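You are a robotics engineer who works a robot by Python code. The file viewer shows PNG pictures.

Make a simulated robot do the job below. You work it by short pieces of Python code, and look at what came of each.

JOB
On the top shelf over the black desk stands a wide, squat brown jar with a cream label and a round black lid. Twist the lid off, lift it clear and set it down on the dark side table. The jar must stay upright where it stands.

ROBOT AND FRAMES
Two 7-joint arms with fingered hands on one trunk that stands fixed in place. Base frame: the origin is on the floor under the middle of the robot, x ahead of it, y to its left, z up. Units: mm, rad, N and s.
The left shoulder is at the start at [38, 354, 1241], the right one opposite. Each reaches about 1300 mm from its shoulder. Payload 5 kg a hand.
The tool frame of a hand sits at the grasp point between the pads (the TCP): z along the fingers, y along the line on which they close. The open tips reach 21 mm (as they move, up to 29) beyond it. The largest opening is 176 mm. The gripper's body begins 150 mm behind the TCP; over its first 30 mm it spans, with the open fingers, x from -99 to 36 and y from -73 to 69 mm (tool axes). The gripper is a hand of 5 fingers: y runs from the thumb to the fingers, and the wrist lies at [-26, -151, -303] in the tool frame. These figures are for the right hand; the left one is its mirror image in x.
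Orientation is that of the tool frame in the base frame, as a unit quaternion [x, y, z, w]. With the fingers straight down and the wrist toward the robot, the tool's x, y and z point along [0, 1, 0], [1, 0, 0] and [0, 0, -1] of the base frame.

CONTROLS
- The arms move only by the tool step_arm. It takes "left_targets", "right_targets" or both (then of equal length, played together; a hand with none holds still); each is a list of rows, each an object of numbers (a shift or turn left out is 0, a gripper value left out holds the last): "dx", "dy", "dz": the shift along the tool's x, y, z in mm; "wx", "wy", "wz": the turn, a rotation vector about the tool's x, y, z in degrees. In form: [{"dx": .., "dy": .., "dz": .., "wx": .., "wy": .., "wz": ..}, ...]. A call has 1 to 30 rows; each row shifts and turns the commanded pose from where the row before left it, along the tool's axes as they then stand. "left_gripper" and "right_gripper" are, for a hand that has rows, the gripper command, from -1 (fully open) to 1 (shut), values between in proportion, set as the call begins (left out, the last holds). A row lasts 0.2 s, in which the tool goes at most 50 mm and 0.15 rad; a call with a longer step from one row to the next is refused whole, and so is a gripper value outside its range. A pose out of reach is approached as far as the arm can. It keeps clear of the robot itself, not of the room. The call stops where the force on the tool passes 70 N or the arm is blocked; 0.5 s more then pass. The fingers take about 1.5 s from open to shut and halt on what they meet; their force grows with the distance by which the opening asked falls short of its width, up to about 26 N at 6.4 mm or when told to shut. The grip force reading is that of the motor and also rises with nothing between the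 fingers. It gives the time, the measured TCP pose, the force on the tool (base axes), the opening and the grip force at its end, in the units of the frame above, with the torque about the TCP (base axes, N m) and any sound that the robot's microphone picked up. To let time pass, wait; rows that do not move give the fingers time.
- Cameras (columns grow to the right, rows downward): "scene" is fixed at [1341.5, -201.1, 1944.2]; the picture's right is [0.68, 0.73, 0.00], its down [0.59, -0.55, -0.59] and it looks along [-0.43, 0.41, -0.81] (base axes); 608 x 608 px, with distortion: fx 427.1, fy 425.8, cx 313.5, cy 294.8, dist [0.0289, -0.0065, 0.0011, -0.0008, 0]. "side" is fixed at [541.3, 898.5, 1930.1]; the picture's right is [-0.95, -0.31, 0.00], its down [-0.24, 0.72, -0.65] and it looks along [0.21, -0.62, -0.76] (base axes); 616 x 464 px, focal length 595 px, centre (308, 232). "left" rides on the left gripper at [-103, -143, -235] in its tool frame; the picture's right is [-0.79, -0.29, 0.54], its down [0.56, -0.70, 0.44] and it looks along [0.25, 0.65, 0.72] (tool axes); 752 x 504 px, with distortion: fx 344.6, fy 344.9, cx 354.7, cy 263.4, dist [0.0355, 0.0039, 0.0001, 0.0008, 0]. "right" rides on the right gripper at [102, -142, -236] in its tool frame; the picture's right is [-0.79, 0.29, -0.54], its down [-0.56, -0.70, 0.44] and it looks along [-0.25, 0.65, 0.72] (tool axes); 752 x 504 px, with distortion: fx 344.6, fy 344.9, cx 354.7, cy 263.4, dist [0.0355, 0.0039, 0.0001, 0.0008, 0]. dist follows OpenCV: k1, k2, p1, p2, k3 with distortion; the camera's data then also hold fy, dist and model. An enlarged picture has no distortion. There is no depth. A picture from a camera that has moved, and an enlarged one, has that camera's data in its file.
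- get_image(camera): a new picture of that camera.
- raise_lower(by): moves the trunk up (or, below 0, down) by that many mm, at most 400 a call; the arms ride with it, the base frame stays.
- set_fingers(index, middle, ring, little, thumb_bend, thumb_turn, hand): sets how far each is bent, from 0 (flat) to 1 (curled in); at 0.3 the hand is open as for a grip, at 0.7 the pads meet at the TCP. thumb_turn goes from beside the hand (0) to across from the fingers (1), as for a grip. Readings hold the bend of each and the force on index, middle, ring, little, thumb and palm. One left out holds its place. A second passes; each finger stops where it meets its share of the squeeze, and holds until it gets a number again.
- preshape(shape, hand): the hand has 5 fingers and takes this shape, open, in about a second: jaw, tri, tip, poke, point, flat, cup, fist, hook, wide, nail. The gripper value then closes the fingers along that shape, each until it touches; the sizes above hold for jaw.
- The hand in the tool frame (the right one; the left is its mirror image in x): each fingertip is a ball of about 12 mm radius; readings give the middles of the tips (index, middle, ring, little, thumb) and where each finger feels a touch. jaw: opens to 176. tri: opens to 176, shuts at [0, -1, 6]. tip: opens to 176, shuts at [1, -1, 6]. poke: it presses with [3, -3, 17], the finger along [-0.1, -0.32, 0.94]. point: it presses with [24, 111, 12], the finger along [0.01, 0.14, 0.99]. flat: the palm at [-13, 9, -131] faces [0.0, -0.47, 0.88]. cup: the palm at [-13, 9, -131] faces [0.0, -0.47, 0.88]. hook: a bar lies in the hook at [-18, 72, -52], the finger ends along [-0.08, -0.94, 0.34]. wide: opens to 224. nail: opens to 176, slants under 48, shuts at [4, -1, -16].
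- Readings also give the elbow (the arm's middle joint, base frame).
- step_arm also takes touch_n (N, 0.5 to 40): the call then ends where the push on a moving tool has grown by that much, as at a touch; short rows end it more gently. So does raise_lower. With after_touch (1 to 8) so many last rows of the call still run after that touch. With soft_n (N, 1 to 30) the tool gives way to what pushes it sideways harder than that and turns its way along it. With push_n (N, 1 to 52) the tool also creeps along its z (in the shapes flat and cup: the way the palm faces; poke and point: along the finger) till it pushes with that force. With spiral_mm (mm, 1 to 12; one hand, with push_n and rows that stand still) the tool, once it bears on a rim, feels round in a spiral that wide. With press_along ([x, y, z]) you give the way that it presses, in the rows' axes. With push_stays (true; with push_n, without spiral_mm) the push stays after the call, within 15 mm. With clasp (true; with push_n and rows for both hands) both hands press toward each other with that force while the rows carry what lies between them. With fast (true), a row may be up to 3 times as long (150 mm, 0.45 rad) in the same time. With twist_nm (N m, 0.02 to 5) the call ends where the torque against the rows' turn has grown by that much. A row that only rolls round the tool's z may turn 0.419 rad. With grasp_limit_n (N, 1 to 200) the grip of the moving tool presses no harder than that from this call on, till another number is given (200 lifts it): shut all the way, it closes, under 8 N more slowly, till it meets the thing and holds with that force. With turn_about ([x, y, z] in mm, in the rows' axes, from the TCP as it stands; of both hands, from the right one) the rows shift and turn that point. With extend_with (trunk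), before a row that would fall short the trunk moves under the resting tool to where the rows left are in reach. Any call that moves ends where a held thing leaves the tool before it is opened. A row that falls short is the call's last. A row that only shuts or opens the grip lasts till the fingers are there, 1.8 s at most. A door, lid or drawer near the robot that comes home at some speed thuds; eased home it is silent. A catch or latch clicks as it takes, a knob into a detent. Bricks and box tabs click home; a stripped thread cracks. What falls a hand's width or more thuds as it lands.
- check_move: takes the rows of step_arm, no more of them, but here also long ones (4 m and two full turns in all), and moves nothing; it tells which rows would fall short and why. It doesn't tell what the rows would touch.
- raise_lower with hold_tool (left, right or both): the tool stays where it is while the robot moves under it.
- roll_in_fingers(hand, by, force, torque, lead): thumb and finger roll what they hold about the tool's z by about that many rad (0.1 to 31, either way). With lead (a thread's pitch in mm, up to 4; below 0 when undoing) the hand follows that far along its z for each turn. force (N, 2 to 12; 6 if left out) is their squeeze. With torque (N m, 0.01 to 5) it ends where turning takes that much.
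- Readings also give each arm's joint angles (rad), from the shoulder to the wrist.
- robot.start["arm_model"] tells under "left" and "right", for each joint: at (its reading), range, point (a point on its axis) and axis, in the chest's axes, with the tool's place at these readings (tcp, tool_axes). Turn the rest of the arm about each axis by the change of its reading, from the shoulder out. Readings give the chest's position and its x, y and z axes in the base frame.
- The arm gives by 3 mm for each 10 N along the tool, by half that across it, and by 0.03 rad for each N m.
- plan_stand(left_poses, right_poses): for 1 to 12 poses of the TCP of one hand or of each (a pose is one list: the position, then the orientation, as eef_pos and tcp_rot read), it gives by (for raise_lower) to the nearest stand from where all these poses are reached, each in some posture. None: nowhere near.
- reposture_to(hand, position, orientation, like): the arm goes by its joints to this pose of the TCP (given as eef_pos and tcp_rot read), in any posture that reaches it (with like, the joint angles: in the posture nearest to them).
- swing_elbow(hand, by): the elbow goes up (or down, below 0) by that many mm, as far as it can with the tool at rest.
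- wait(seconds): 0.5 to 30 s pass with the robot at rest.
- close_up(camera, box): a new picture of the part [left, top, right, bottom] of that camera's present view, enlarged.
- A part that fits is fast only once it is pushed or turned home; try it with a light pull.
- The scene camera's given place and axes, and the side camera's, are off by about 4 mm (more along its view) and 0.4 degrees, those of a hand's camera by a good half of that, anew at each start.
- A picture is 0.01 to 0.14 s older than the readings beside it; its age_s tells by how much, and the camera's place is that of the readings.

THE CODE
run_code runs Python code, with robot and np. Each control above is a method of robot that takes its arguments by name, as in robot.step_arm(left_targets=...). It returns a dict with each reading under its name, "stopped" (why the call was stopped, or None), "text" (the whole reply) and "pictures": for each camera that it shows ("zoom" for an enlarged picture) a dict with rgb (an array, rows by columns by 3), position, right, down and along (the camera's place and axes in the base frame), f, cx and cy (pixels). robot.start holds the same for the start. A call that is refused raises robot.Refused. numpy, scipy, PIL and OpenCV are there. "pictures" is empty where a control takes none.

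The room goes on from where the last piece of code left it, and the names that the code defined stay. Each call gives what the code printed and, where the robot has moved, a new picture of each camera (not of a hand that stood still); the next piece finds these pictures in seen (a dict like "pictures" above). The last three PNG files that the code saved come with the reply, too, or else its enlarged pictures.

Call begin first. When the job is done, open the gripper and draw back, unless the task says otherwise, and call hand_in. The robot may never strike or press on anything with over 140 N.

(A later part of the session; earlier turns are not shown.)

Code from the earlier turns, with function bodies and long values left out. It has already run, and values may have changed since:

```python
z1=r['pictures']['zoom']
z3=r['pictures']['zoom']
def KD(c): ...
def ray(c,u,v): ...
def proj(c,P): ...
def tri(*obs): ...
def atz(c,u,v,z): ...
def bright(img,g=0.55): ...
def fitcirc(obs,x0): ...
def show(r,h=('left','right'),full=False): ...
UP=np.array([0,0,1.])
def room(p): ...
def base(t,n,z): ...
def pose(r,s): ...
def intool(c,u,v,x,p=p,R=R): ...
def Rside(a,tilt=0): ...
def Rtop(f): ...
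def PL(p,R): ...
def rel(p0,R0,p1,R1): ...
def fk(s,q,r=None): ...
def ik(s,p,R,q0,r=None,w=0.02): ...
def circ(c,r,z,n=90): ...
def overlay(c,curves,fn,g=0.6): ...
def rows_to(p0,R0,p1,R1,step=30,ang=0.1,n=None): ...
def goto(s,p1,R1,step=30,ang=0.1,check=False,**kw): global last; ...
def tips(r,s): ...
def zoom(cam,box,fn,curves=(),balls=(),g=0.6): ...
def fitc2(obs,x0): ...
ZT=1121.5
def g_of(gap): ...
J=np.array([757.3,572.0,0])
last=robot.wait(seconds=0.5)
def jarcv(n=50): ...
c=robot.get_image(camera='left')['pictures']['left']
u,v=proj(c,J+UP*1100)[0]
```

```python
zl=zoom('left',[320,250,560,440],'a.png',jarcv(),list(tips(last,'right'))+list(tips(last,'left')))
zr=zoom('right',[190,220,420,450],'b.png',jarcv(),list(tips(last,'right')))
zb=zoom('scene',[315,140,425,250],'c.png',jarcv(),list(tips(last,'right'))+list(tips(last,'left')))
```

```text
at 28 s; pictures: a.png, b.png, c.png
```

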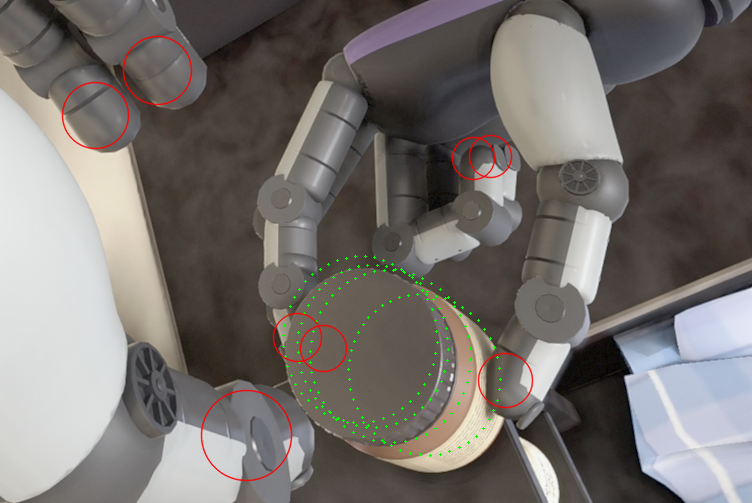

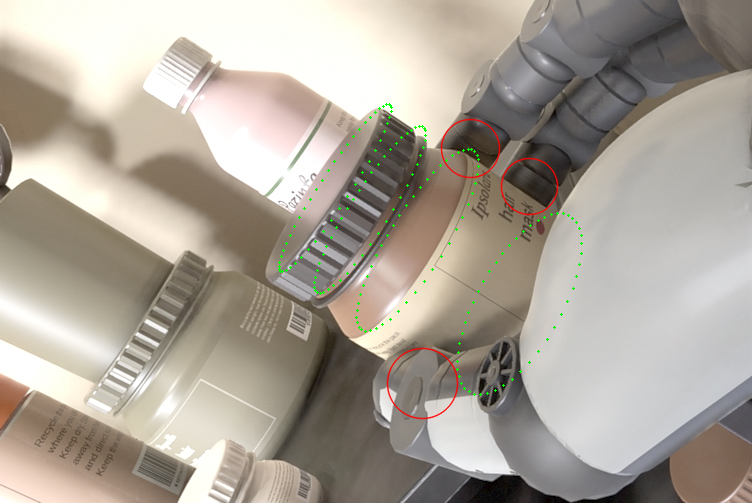

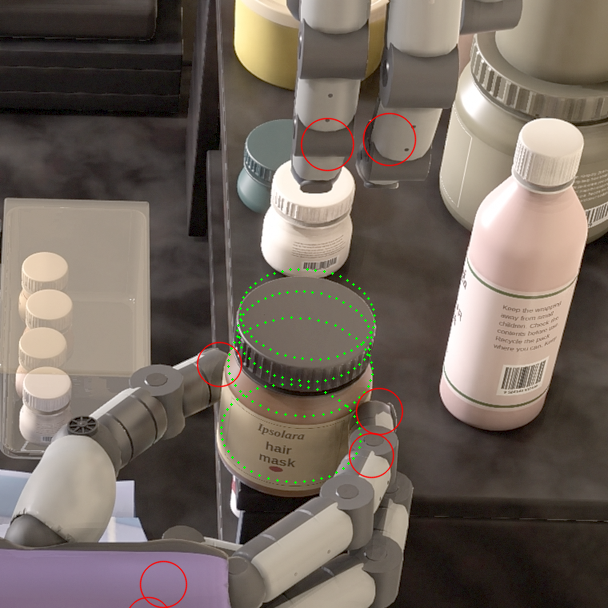

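```python
J=np.array([757.2,573.0,0])
r=goto('left',J+UP*1165,Rtop(-40),step=15,touch_n=3,left_gripper=g_of(94)); print(r['stopped']); show(r,['left'])
if not r['stopped']:
    last=robot.wait(seconds=0.5)
    r=goto('left',J+UP*1121,Rtop(-40),step=6,touch_n=3); print(r['stopped'])
last=robot.wait(seconds=0.5); show(last,full=True)
zl=zoom('left',[290,210,530,440],'a.png',jarcv(),list(tips(last,'left')))
zr=zoom('right',[130,190,420,450],'b.png',jarcv(),list(tips(last,'left')))
zb=zoom('scene',[315,130,435,250],'c.png',jarcv(),list(tips(last,'left')))
```

```text
None
t 33.1 stopped None
left {'eef_pos': [757.0, 572.7, 1162.9], 'tcp_rot': [0.905, 0.424, -0.001, 0.0], 'force': [-0.2, -0.1, 0.3], 'torque': [-0.02, 0.02, -0.02], 'finger_gap': 93.5, 'grip_force': 0.1, 'finger forces': [0.0, 0.0, 0.0, 0.0, 0.0, 0.0]}
None
t 36.3 stopped None
left {'eef_pos': [756.1, 573.4, 1121.5], 'tcp_rot': [0.906, 0.424, -0.001, -0.001], 'force': [-0.6, -0.6, 0.5], 'torque': [-0.02, 0.0, -0.01], 'finger_gap': 93.5, 'grip_force': 0.2, 'finger forces': [0.0, 0.0, 0.0, 0.0, 0.0, 0.0], 'bend': [0.48, 0.48, 0.95, 0.96, 0.49, 1.0], 'fingertips': [[-14.4, 60.3, 6.3], [14.6, 60.2, 6.9], [44.2, -11.5, -97.1], [64.1, -13.4, -108.5], [0.1, -60.7, 5.5]], 'joint angles': [-0.504, 2.011, 0.642, 1.623, 2.215, -0.97, -0.478], 'elbow': [186.7, 798.3, 1417.7]}
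right {'eef_pos': [761.3, 566.4, 1063.1], 'tcp_rot': [-0.444, -0.548, -0.447, 0.55], 'force': [-0.4, -0.2, 0.5], 'torque': [0.02, -0.04, 0.0], 'finger_gap': 68.8, 'grip_force': 25.8, 'finger forces': [13.0, 11.6, 0.0, 0.0, 24.6, 0.0], 'bend': [0.55, 0.55, 1.0, 1.0, 0.55, 1.0], 'fingertips': [[15.3, 46.5, 6.9], [-15.7, 46.3, 5.9], [-43.8, -7.8, -114.4], [-64.9, -10.1, -123.3], [0.2, -50.1, 5.2]], 'joint angles': [1.115, -0.312, -1.201, 0.972, -2.398, 0.099, -1.473], 'elbow': [444.7, -169.3, 1022.9]}
at 36 s; pictures: scene, left, side, a.png, b.png, c.png
```

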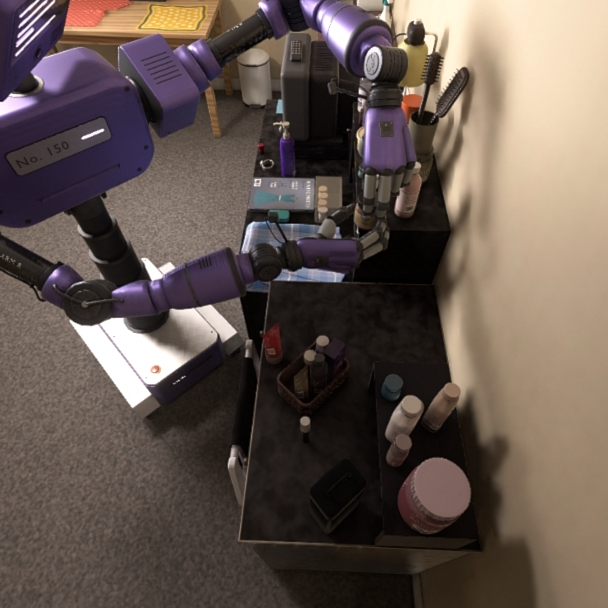

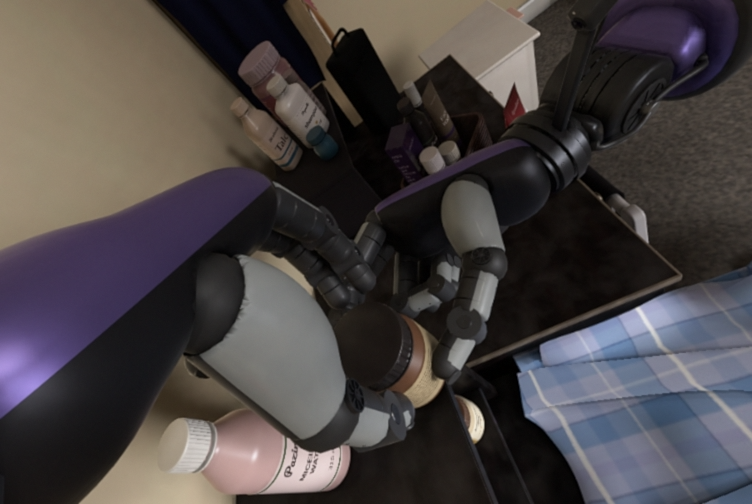

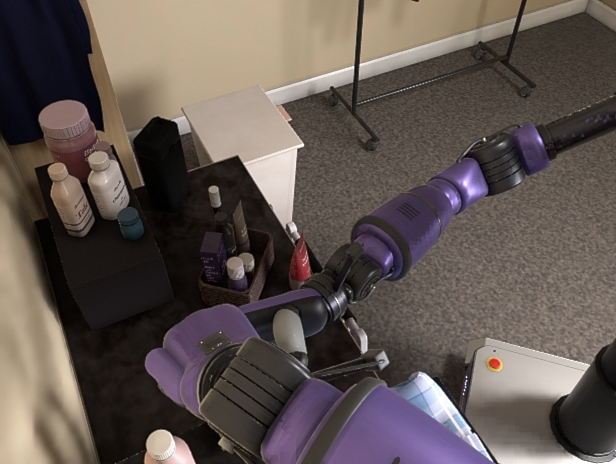

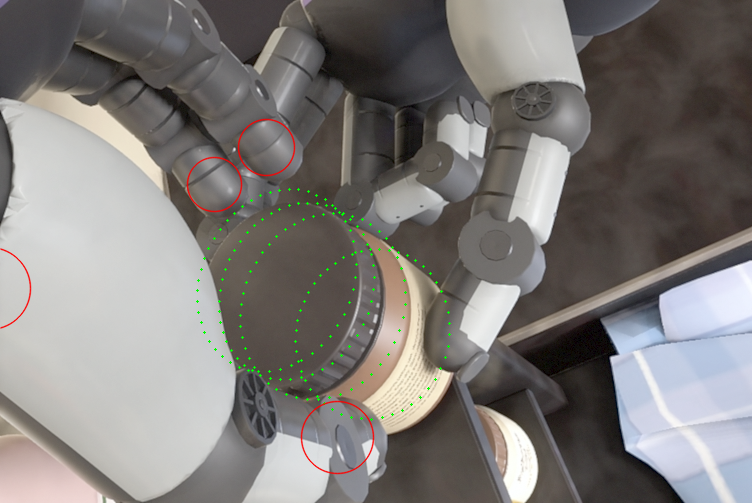

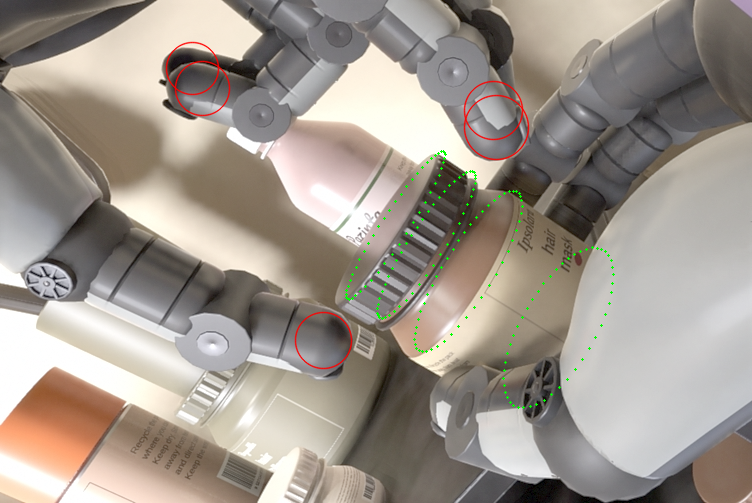

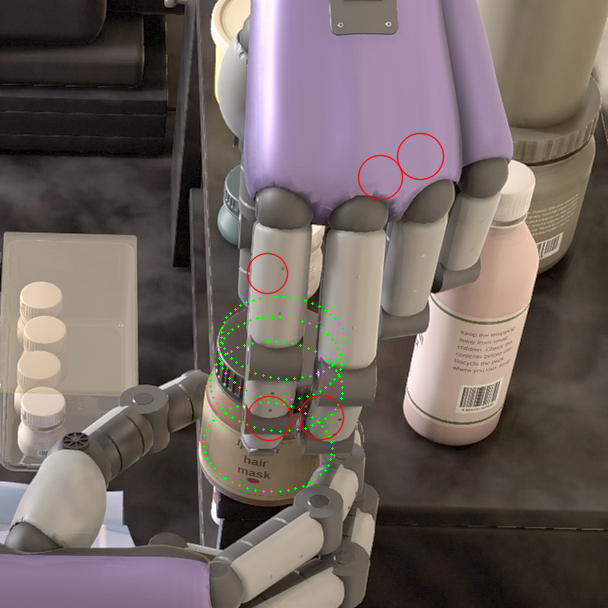

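```python
last=robot.step_arm(left_targets=[{}]*12,left_gripper=1,grasp_limit_n=4); show(last,full=True)
print(last.get('left_touch'),last.get('left_mean force'),last.get('right_mean force'))
zl=zoom('left',[290,210,530,440],'a.png',(),list(tips(last,'left')))
zr=zoom('right',[190,210,420,430],'b.png',(),list(tips(last,'left')))
```

```text
t 39.8 stopped None
left {'eef_pos': [756.2, 573.3, 1121.6], 'tcp_rot': [0.906, 0.424, -0.001, -0.001], 'force': [0.1, -0.5, 0.0], 'torque': [0.02, 0.01, -0.02], 'finger_gap': 63.3, 'grip_force': 4.0, 'finger forces': [2.1, 2.5, 0.1, 0.0, 3.7, 0.0], 'bend': [0.57, 0.56, 1.0, 1.0, 0.54, 1.0], 'fingertips': [[-15.0, 40.0, 6.5], [14.9, 41.9, 7.0], [44.3, -9.7, -109.4], [64.5, -11.1, -118.8], [0.0, -49.7, 5.2]], 'joint angles': [-0.504, 2.011, 0.642, 1.623, 2.215, -0.97, -0.478], 'elbow': [187.1, 796.2, 1422.1]}
right {'eef_pos': [761.2, 566.6, 1063.1], 'tcp_rot': [0.444, 0.55, 0.445, -0.55], 'force': [-0.7, 1.5, 0.5], 'torque': [0.01, 0.03, 0.0], 'finger_gap': 68.8, 'grip_force': 26.0, 'finger forces': [12.9, 11.6, 0.1, 0.0, 24.5, 0.0], 'bend': [0.55, 0.55, 1.0, 1.0, 0.55, 1.0], 'fingertips': [[15.3, 46.5, 6.9], [-15.7, 46.3, 5.9], [-43.8, -7.8, -114.4], [-64.9, -10.1, -123.3], [0.2, -50.1, 5.2]], 'joint angles': [1.115, -0.312, -1.201, 0.972, -2.396, 0.099, -1.473], 'elbow': [444.7, -169.3, 1022.9]}
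[[-10.6, 29.5, 6.9], [14.0, 31.4, 7.2], None, None, [1.7, -38.2, 5.4]] [0.34, -0.33, 0.04] [-0.15, 0.18, 0.38]
at 40 s; pictures: scene, left, side, a.png, b.png
```

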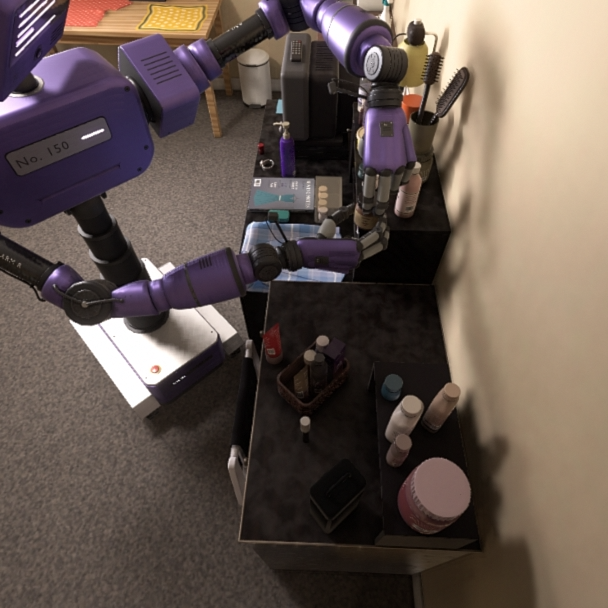

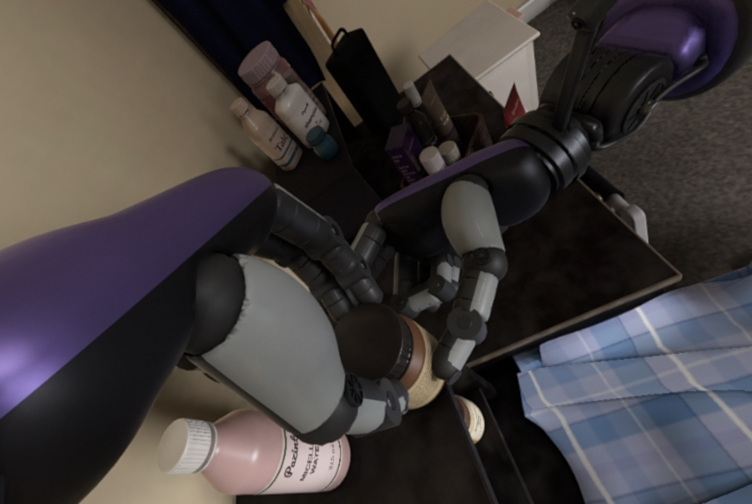

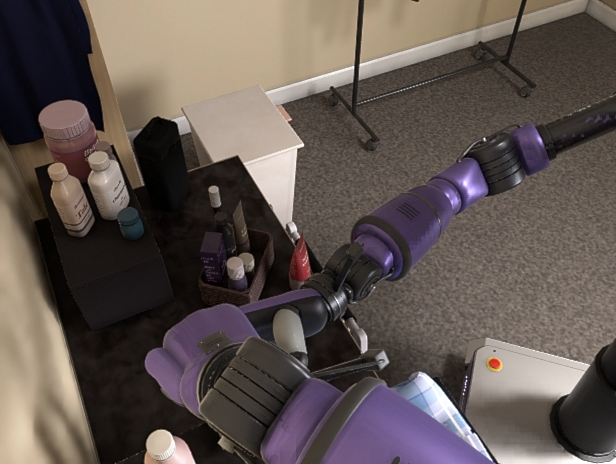

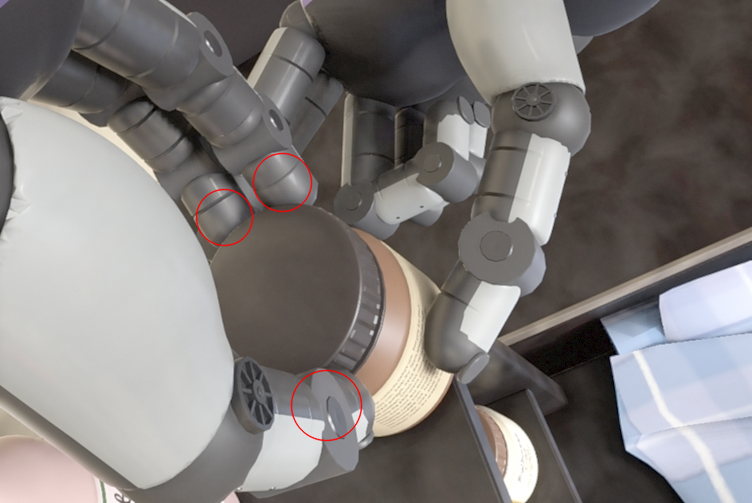

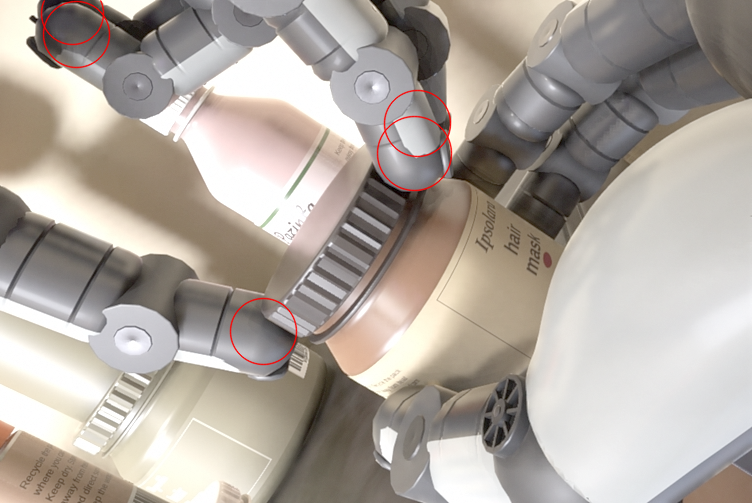

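```python
def lidc(r,s='left'):
    t=np.array(r[s+'_fingertips'])[[0,1,4],:2]
    A=2*(t[1:]-t[0]); b=(t[1:]**2).sum(1)-(t[0]**2).sum(); c=np.linalg.solve(A,b)
    p,R=pose(r,s); return c,np.linalg.norm(t[0]-c),p+R.apply([c[0],c[1],6])
print(lidc(last))
last=robot.step_arm(left_targets=[{}]*4,left_gripper=g_of(84))
J=np.array([755.8,577.0,0])
r=goto('left',J+UP*1121,Rtop(-40)); last=robot.wait(seconds=0.5)
last=robot.step_arm(left_targets=[{}]*10,left_gripper=1,grasp_limit_n=6); show(last,full=True)
print(last.get('left_touch'),last.get('right_touch'),last.get('left_mean force'),last.get('right_mean force')); print(lidc(last))
p,R=pose(last,'right'); print('lid centre in right tool',R.inv().apply(lidc(last)[2]-p))
```

```text
(array([ 2.751, -3.136]), np.float64(46.645505280841725), array([ 755.539,  577.427, 1115.606]))
t 45.7 stopped None
left {'eef_pos': [757.0, 576.3, 1120.1], 'tcp_rot': [0.906, 0.424, -0.001, 0.0], 'force': [1.4, 0.0, -0.6], 'torque': [-0.04, -0.02, 0.01], 'finger_gap': 63.9, 'grip_force': 6.3, 'finger forces': [2.4, 4.2, 0.0, 0.0, 6.0, 0.0], 'bend': [0.56, 0.56, 1.0, 1.0, 0.55, 1.0], 'fingertips': [[-14.6, 42.9, 6.8], [14.4, 44.3, 7.2], [43.2, -8.2, -114.3], [65.4, -10.3, -124.2], [-0.1, -47.9, 5.1]], 'joint angles': [-0.504, 2.005, 0.642, 1.62, 2.215, -0.972, -0.483], 'elbow': [184.9, 799.3, 1417.0]}
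right {'eef_pos': [761.2, 566.5, 1063.1], 'tcp_rot': [0.444, 0.55, 0.446, -0.55], 'force': [-0.8, 0.8, 0.5], 'torque': [0.04, 0.03, -0.02], 'finger_gap': 68.8, 'grip_force': 25.5, 'finger forces': [12.7, 11.3, 0.0, 0.0, 24.7, 0.0], 'bend': [0.55, 0.55, 1.0, 1.0, 0.55, 1.0], 'fingertips': [[15.3, 46.5, 6.9], [-15.7, 46.3, 5.9], [-43.8, -7.8, -114.4], [-64.9, -10.1, -123.3], [0.2, -50.1, 5.2]], 'joint angles': [1.115, -0.312, -1.199, 0.972, -2.398, 0.099, -1.473], 'elbow': [444.7, -169.3, 1022.9]}
[[-10.5, 33.2, 6.6], [11.9, 34.8, 7.5], None, None, [1.8, -36.7, 5.9]] [[15.9, 35.8, 5.7], [-15.8, 35.9, 6.1], None, None, [-1.1, -39.2, 5.8]] [0.62, -0.3, 0.13] [-0.69, 0.13, 0.5]
(array([ 2.053, -0.998]), np.float64(46.9509762661891), array([ 757.538,  578.511, 1114.097]))
lid centre in right tool [50.977 -0.962 12.601]
at 46 s; pictures: scene, left, side
```

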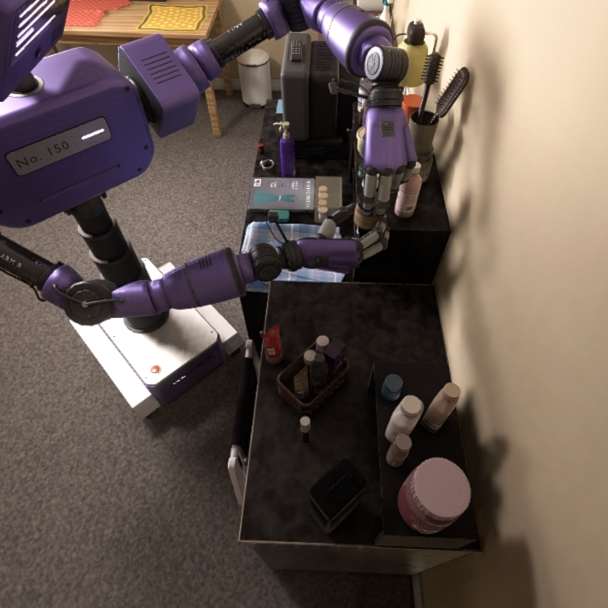

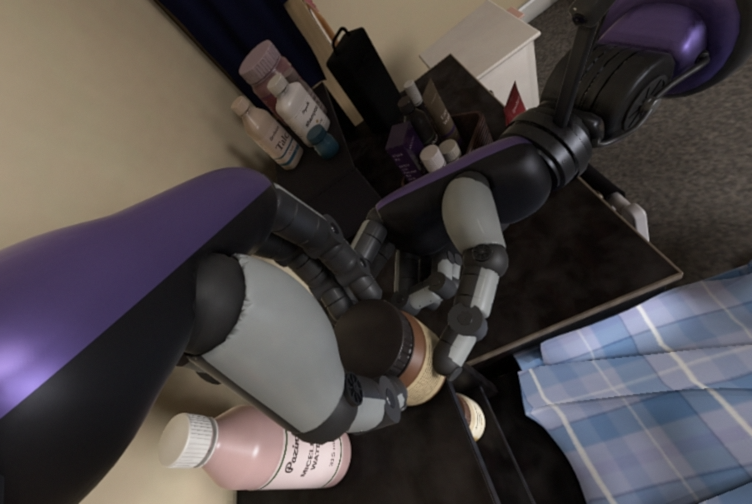

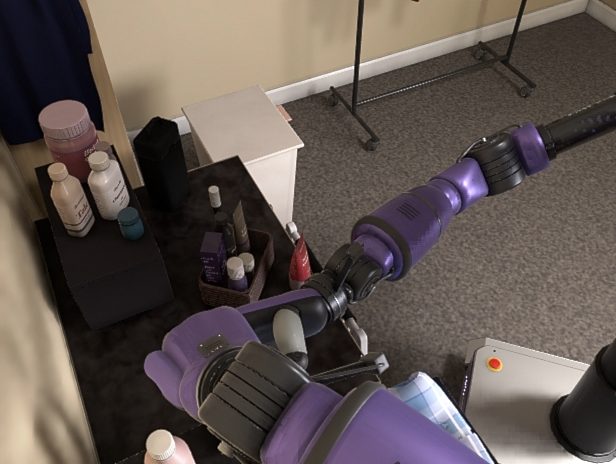

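```python
print(robot.check_move(right_targets=[dict(dz=4.5,dy=-0.5)])['text'])
last=robot.step_arm(right_targets=[{}]*4,right_gripper=g_of(86)); show(last)
last=robot.step_arm(right_targets=[dict(dz=2.25,dy=-0.25)]*2+[{}]*2,touch_n=4); show(last)
last=robot.step_arm(right_targets=[{}]*8,right_gripper=1,grasp_limit_n=5); show(last,['right']); print(last.get('right_touch'))
last=robot.step_arm(right_targets=[{}]*5,right_gripper=1,grasp_limit_n=200); show(last,full=True)
print(last.get('left_touch'),last.get('right_touch'),last.get('left_mean force'),last.get('right_mean force')); print(lidc(last))
zl=zoom('left',[290,210,530,440],'a.png')
zr=zoom('right',[190,210,420,430],'b.png')
```

```text
every row is in reach
right fingertips at the last pose, as now bent (base frame): [[803.0, 588.0, 1078.0], [803.0, 587.0, 1047.0], [775.0, 458.0, 1020.0], [775.0, 449.0, 999.0], [709.0, 566.0, 1063.0]]
t 47.5 stopped None
left {'eef_pos': [757.1, 576.3, 1120.1], 'tcp_rot': [0.906, 0.424, -0.001, 0.0], 'force': [0.4, -0.6, 0.4], 'torque': [-0.01, -0.01, 0.02], 'finger_gap': 63.9, 'grip_force': 5.9, 'finger forces': [2.5, 4.1, 0.1, 0.0, 6.1, 0.1]}
right {'eef_pos': [761.4, 566.4, 1062.9], 'tcp_rot': [0.444, 0.55, 0.446, -0.55], 'force': [-0.8, -0.8, -0.8], 'torque': [0.03, 0.0, -0.02], 'finger_gap': 86.3, 'grip_force': 0.1, 'finger forces': [0.1, 0.1, 0.0, 0.0, 0.0, 0.0]}
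t 48.6 stopped None
left {'eef_pos': [757.0, 576.4, 1120.1], 'tcp_rot': [0.906, 0.424, -0.001, 0.0], 'force': [0.2, -0.6, -0.1], 'torque': [-0.02, -0.07, 0.02], 'finger_gap': 63.9, 'grip_force': 6.1, 'finger forces': [2.5, 4.2, 0.0, 0.0, 6.0, 0.0]}
right {'eef_pos': [758.5, 572.0, 1062.7], 'tcp_rot': [-0.443, -0.549, -0.446, 0.55], 'force': [-0.2, 0.5, -0.2], 'torque': [0.01, 0.0, -0.01], 'finger_gap': 86.3, 'grip_force': 0.0, 'finger forces': [0.0, 0.1, 0.0, 0.0, 0.1, 0.0]}
t 51.0 stopped None
right {'eef_pos': [758.7, 571.9, 1062.4], 'tcp_rot': [-0.445, -0.549, -0.446, 0.549], 'force': [-0.4, 0.4, -0.7], 'torque': [0.0, 0.05, 0.01], 'finger_gap': 71.2, 'grip_force': 4.5, 'finger forces': [2.8, 2.5, 0.0, 0.0, 5.3, 0.0]}
[[16.2, 36.6, 5.4], [-15.2, 35.6, 5.7], None, None, [-0.8, -38.7, 5.8]]
t 52.1 stopped None
left {'eef_pos': [757.1, 576.3, 1120.1], 'tcp_rot': [0.906, 0.424, -0.001, -0.001], 'force': [-0.3, -0.4, 0.2], 'torque': [-0.01, -0.04, 0.01], 'finger_gap': 63.8, 'grip_force': 5.5, 'finger forces': [2.6, 4.2, 0.0, 0.0, 6.0, 0.0], 'bend': [0.56, 0.56, 1.0, 1.0, 0.55, 1.0], 'fingertips': [[-14.6, 42.9, 6.8], [14.4, 44.3, 7.2], [43.2, -8.2, -114.3], [65.4, -10.3, -124.2], [-0.1, -47.9, 5.1]], 'joint angles': [-0.504, 2.005, 0.642, 1.62, 2.215, -0.972, -0.483], 'elbow': [187.3, 797.7, 1417.2]}
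right {'eef_pos': [758.7, 572.0, 1062.7], 'tcp_rot': [0.444, 0.55, 0.446, -0.549], 'force': [-1.0, 2.2, 0.2], 'torque': [-0.02, -0.07, 0.04], 'finger_gap': 69.0, 'grip_force': 26.3, 'finger forces': [12.6, 12.0, 0.1, 0.1, 24.6, 0.0], 'bend': [0.55, 0.55, 1.0, 1.0, 0.54, 1.0], 'fingertips': [[15.2, 45.9, 6.8], [-15.9, 46.2, 5.4], [-43.7, -7.3, -114.1], [-64.3, -10.0, -122.7], [-0.6, -50.3, 5.2]], 'joint angles': [1.115, -0.323, -1.199, 0.962, -2.4, 0.096, -1.477], 'elbow': [446.6, -163.5, 1019.2]}
[[-11.1, 33.5, 6.6], [11.9, 33.8, 7.4], None, None, [1.0, -37.1, 5.2]] [[14.7, 36.7, 5.9], [-14.9, 36.1, 5.3], None, None, [-0.5, -39.4, 6.0]] [0.27, -0.88, -0.11] [-0.24, 0.85, 0.02]
(array([ 2.053, -0.998]), np.float64(46.9509762661891), array([ 757.633,  578.522, 1114.101]))
at 52 s; pictures: scene, right, side, a.png, b.png
```

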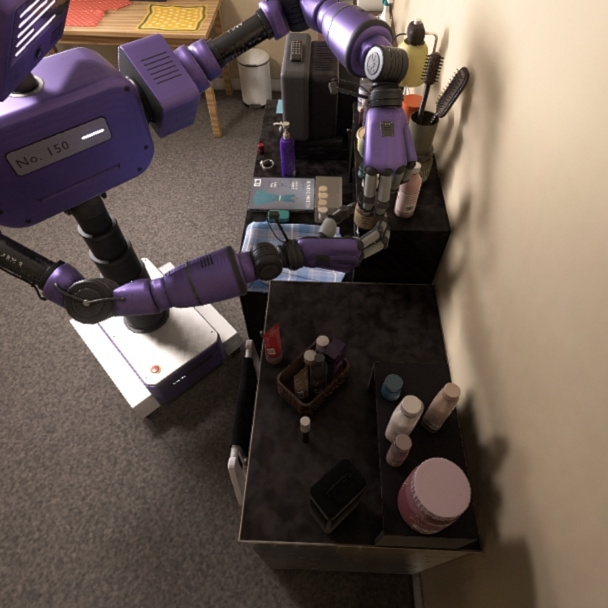

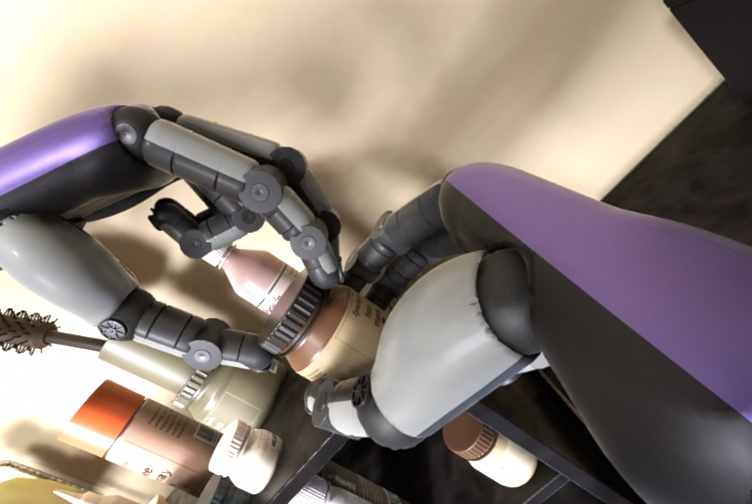

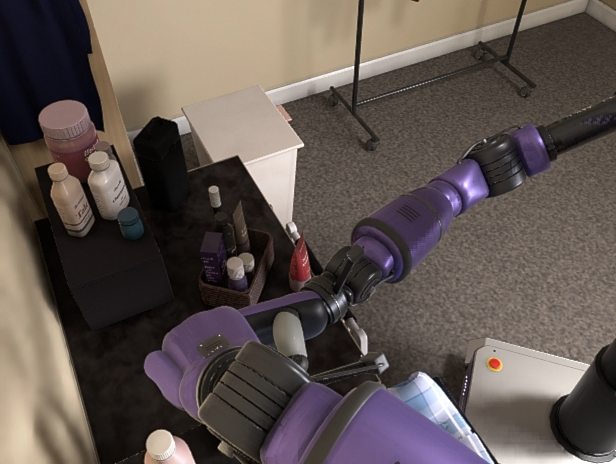

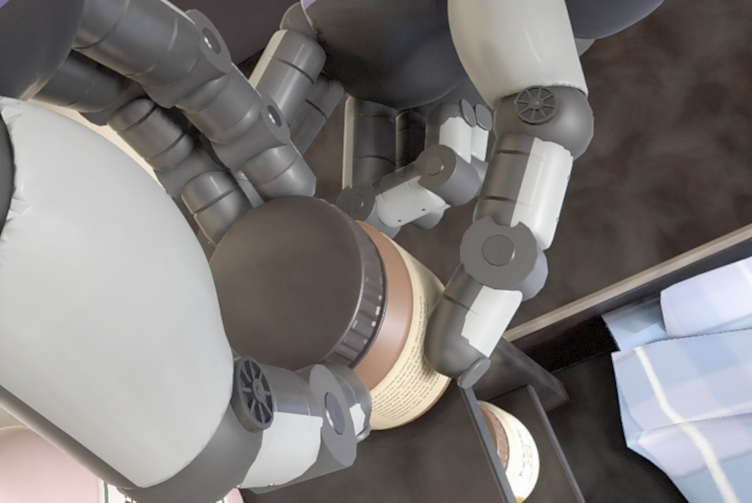

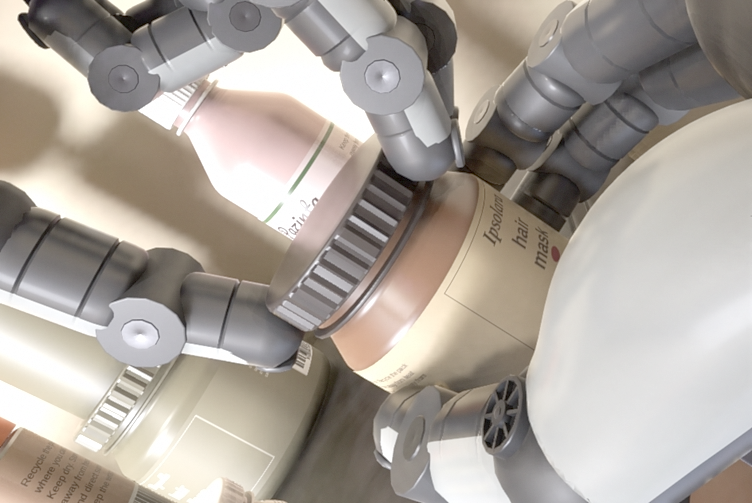

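```python
last=robot.step_arm(left_targets=[{}]*5,left_gripper=1,grasp_limit_n=200); show(last)
c,_,_=lidc(last); print(c)
def yaw(r,s='left'):
    y=pose(r,s)[1].apply([0,1,0]); return round(float(np.degrees(np.arctan2(y[1],y[0]))),1)
def line(r): print('t',r['time_s'],r['stopped'],'yaw',yaw(r),yaw(r,'right'),'L',r['left_eef_pos'],r['left_force'],r['left_torque'],r['left_finger forces'],'R',r['right_eef_pos'],r['right_force'],r['right_torque'],[l for l in r['text'].split('\n') if 'sound' in l or 'heard' in l])
for k in range(4):
    last=robot.step_arm(left_targets=[dict(wz=-1.25,dz=-0.01)]*4,turn_about=[1.0,-1.0,0],twist_nm=2.0); line(last)
    if last['stopped']: break
zl=zoom('left',[290,210,530,440],'a.png')
zr=zoom('right',[190,210,420,430],'b.png')
```

```text
t 53.2 stopped None
left {'eef_pos': [757.1, 576.3, 1120.1], 'tcp_rot': [0.906, 0.424, -0.001, -0.001], 'force': [0.3, -1.6, -0.5], 'torque': [0.02, -0.02, 0.02], 'finger_gap': 61.3, 'grip_force': 26.4, 'finger forces': [11.8, 12.7, 0.0, 0.0, 23.9, 0.1]}
right {'eef_pos': [758.7, 572.0, 1062.6], 'tcp_rot': [0.444, 0.55, 0.446, -0.549], 'force': [0.1, 1.6, -0.1], 'torque': [0.05, -0.08, 0.0], 'finger_gap': 69.0, 'grip_force': 25.6, 'finger forces': [12.7, 12.1, 0.0, 0.0, 24.6, 0.0]}
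[ 4.663 -1.893]
t 54.5 None yaw -36.0 12.6 L [756.8, 575.8, 1120.3] [-2.1, -0.7, 1.6] [0.0, 0.11, -0.33] [12.3, 12.1, 0.0, 0.0, 25.8, 0.0] R [758.5, 573.8, 1062.8] [3.0, 1.0, 0.7] [0.0, -0.03, 0.29] []
t 55.8 None yaw -31.2 13.2 L [756.2, 576.3, 1121.2] [-4.1, -1.5, 0.6] [-0.03, 0.09, -0.7] [13.3, 10.0, 0.0, 0.1, 25.7, 0.0] R [755.8, 572.8, 1062.1] [4.9, 0.6, 1.0] [-0.03, -0.04, 0.61] []
t 57.0 None yaw -26.4 13.3 L [756.3, 576.3, 1121.1] [-3.1, 1.8, 1.7] [0.09, 0.19, -0.66] [13.1, 9.5, 0.0, 0.1, 25.9, 0.0] R [755.6, 572.4, 1061.8] [3.1, -1.4, 0.0] [-0.04, -0.01, 0.67] []
t 58.3 None yaw -20.9 13.0 L [756.7, 576.5, 1120.5] [-4.8, 2.6, 1.7] [0.04, 0.18, -0.42] [12.4, 10.1, 0.0, 0.0, 26.2, 0.0] R [755.9, 572.1, 1063.1] [2.6, -1.0, 1.3] [0.0, 0.01, 0.31] []
at 58 s; pictures: scene, left, side, a.png, b.png
```

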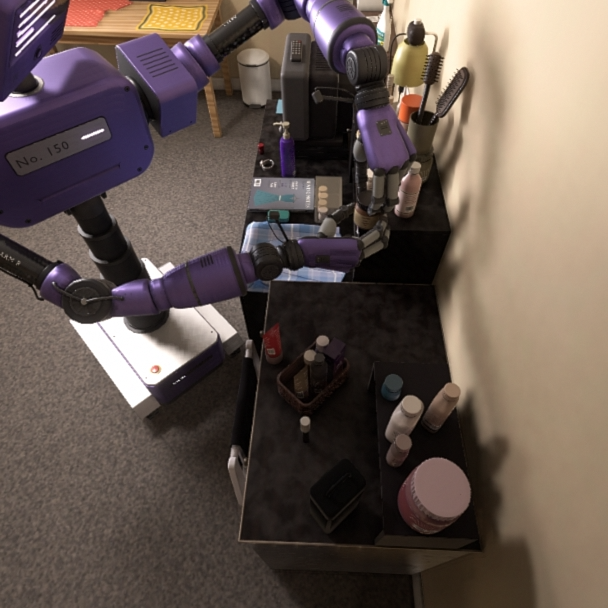

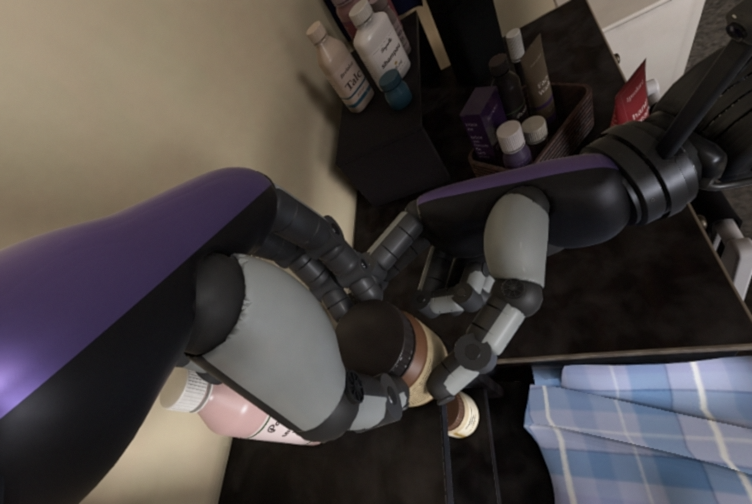

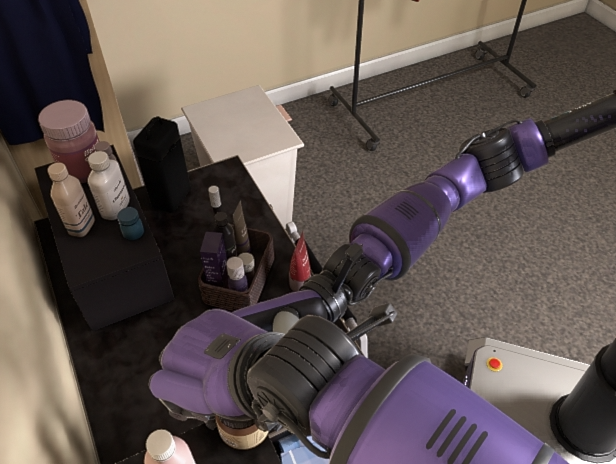

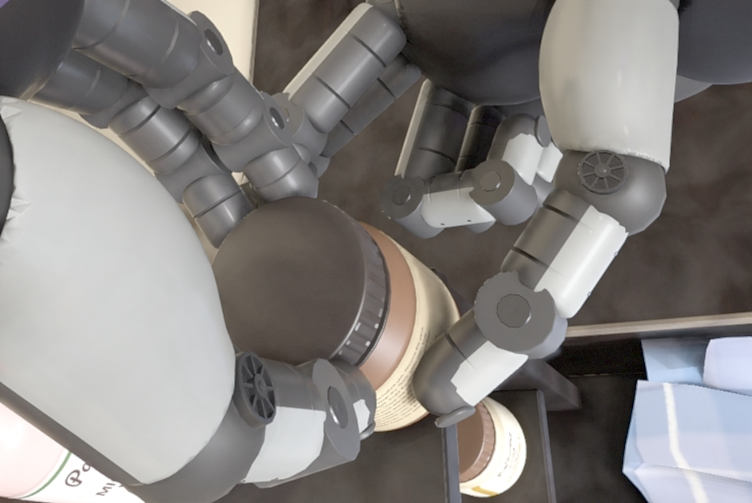

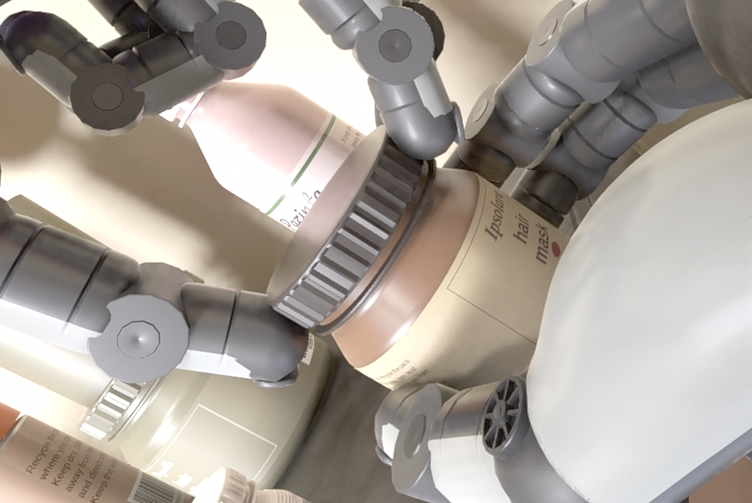

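```python
pink0=[(z1,384,262),(z3,107,386)]
for k in range(2):
    last=robot.step_arm(left_targets=[dict(wz=-2,dz=-0.016)]*4,turn_about=[1.0,-1.0,0],twist_nm=1.0); line(last)
    if last['stopped']: break
zb=zoom('scene',[340,130,450,240],'a.png')
zc=zoom('side',[100,330,280,464],'b.png')
zr=zoom('right',[130,150,420,430],'c.png')
```

```text
t 59.4 None yaw -12.3 12.6 L [757.0, 576.5, 1120.8] [-0.7, 1.5, 1.5] [0.07, 0.05, -0.05] [13.5, 12.3, 0.0, 0.0, 25.8, 0.0] R [757.7, 571.6, 1062.0] [0.5, -2.0, 0.4] [0.0, -0.06, 0.06] []
t 60.6 None yaw -4.5 12.3 L [758.2, 577.3, 1122.1] [0.0, 1.5, 0.8] [0.04, 0.04, -0.04] [12.7, 13.9, 0.0, 0.0, 26.2, 0.0] R [758.5, 571.9, 1063.8] [0.9, -2.0, -0.2] [0.03, -0.03, 0.05] []
at 61 s; pictures: scene, left, side, a.png, b.png, c.png
```

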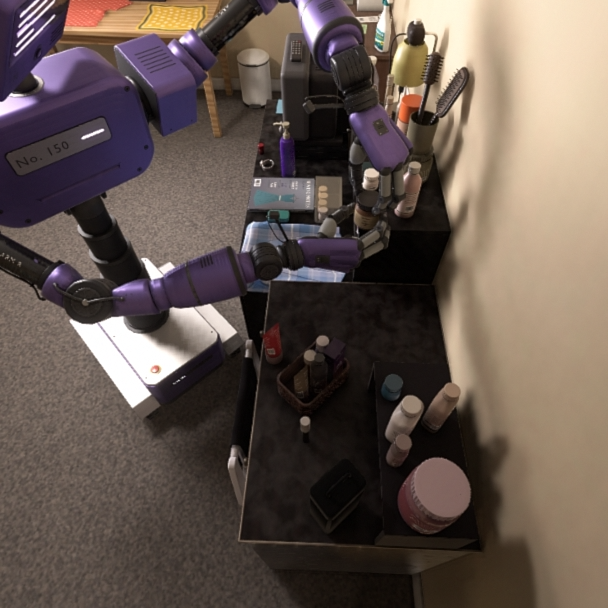

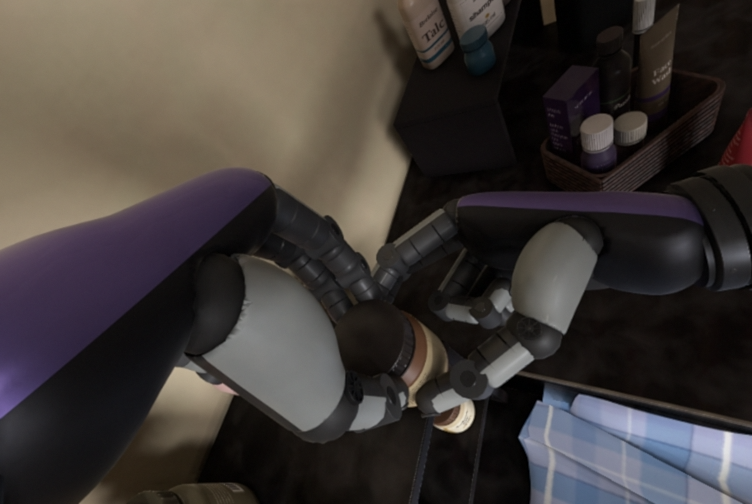

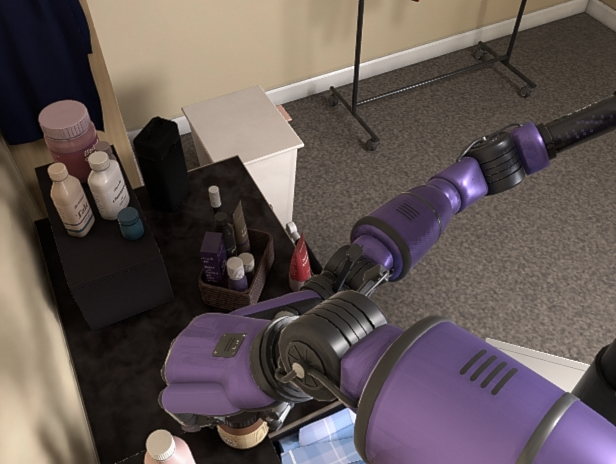

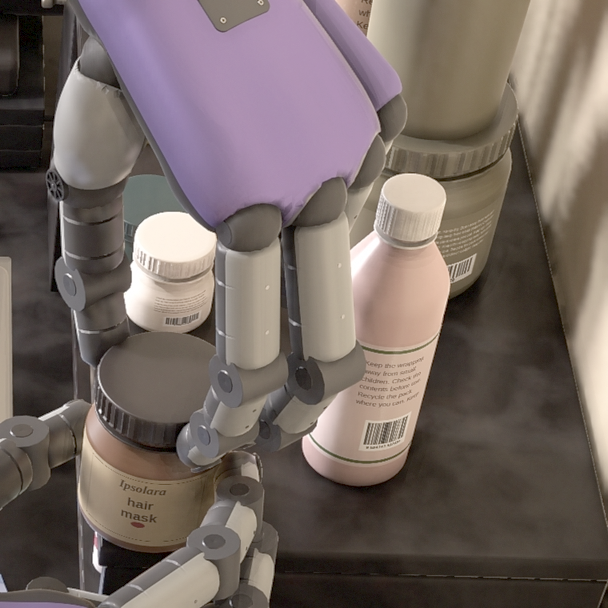

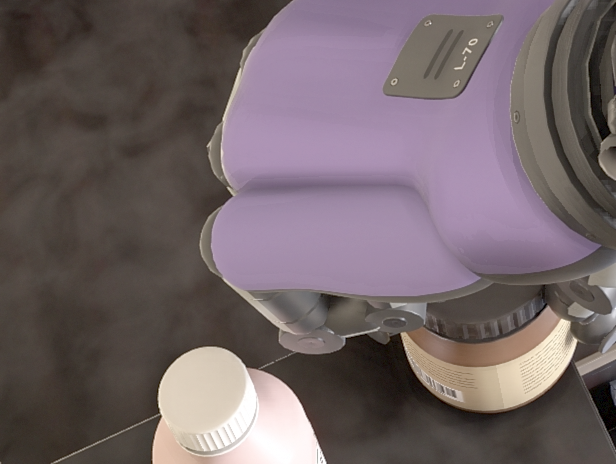

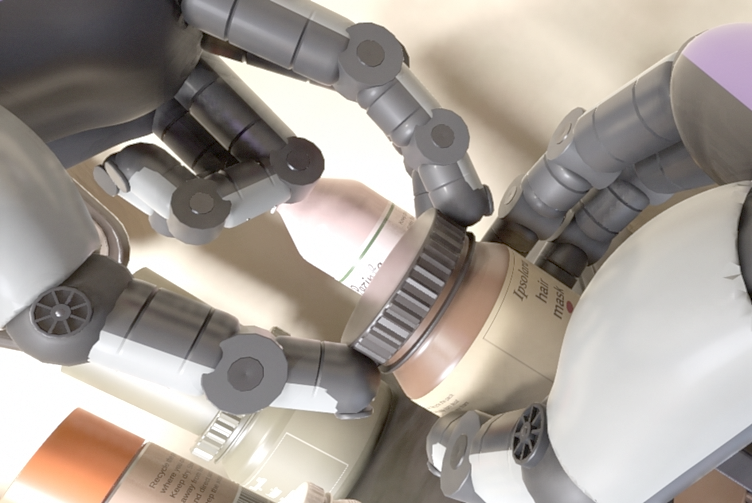

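```python
for k in range(3):
    last=robot.step_arm(left_targets=[dict(wz=-2.5,dz=-0.02)]*4,turn_about=[1.0,-1.0,0],twist_nm=0.6); line(last)
    if last['stopped']: break
print(last['text']); print(lidc(last))
zb=zoom('scene',[340,130,450,240],'a.png')
zc=zoom('side',[100,330,280,464],'b.png')
zr=zoom('right',[130,150,420,430],'c.png')
```

```text
t 61.8 None yaw 5.7 12.3 L [758.1, 577.6, 1122.1] [-0.6, 1.4, 0.5] [0.0, 0.1, -0.07] [12.0, 14.1, 0.0, 0.1, 25.8, 0.0] R [758.5, 572.2, 1063.7] [1.7, -2.9, 0.1] [0.02, -0.03, 0.06] []
t 63.1 None yaw 15.7 12.4 L [757.5, 578.3, 1122.5] [-1.9, 0.9, 2.5] [0.04, 0.02, -0.07] [12.1, 14.2, 0.0, 0.1, 26.4, 0.1] R [758.6, 572.6, 1062.8] [1.5, -0.5, -0.4] [0.02, -0.06, 0.01] []
t 64.3 None yaw 26.0 12.3 L [758.0, 578.4, 1122.5] [-2.4, 0.0, 2.1] [-0.01, 0.21, -0.08] [11.9, 13.9, 0.1, 0.1, 26.6, 0.0] R [759.1, 572.5, 1062.7] [2.4, 0.3, -0.3] [-0.01, -0.09, 0.04] []
time_s: 64.3
left_eef_pos: [758.0, 578.4, 1122.5]
left_tcp_rot: [0.53, 0.848, 0.001, 0.003]
left_force: [-2.4, 0.0, 2.1]
left_torque: [-0.01, 0.21, -0.08]
left_finger_gap: 59.5
left_grip_force: 25.9
left_shape: tri
left_bend: [0.57, 0.56, 1.0, 1.0, 0.55, 1.0]
left_finger forces: [11.9, 13.9, 0.1, 0.1, 26.6, 0.0]
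left_fingertips: [[-14.7, 41.1, 6.4], [16.6, 41.2, 6.8], [43.2, -7.7, -114.2], [65.0, -10.1, -122.6], [-0.6, -47.3, 5.0]]
left_touch: [[-12.3, 31.6, 7.0], [10.6, 33.5, 8.2], -, -, [0.9, -37.2, 4.7]]
left_joint angles: [-0.26, 2.306, 0.307, 1.923, 1.541, -0.934, 1.258]
left_elbow: [183.7, 717.1, 1554.6]
right_eef_pos: [759.1, 572.5, 1062.7]
right_tcp_rot: [0.444, 0.551, 0.443, -0.55]
right_force: [2.4, 0.3, -0.3]
right_torque: [-0.01, -0.09, 0.04]
right_finger_gap: 68.1
right_grip_force: 25.7
right_shape: tri
right_bend: [0.55, 0.55, 1.0, 1.0, 0.55, 1.0]
right_finger forces: [13.1, 13.3, 0.1, 0.0, 24.3, 0.0]
right_fingertips: [[14.7, 45.6, 6.7], [-15.1, 46.2, 7.6], [-44.0, -8.7, -114.8], [-65.0, -9.8, -124.4], [0.6, -50.1, 5.4]]
right_touch: [[14.9, 37.4, 6.1], [-15.4, 35.8, 5.8], -, -, [0.5, -39.5, 5.9]]
right_joint angles: [1.126, -0.319, -1.211, 0.96, -2.389, 0.096, -1.468]
right_elbow: [445.4, -164.3, 1022.1]
left joints allow a turn about the tool's z of: [2.793, -1.745]
trunk travel left (down, up): [-400.0, 401.0]
chest position: [36.6, 0.7, 1242.9]
chest axes: [[0.9964, 0.0, -0.0843], [0.0, 1.0, -0.0003], [0.0843, 0.0003, 0.9964]]
(array([ 1.087, -1.706]), np.float64(45.6247553850798), array([ 756.027,  578.62 , 1116.487]))
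at 64 s; pictures: scene, left, side, a.png, b.png, c.png
```

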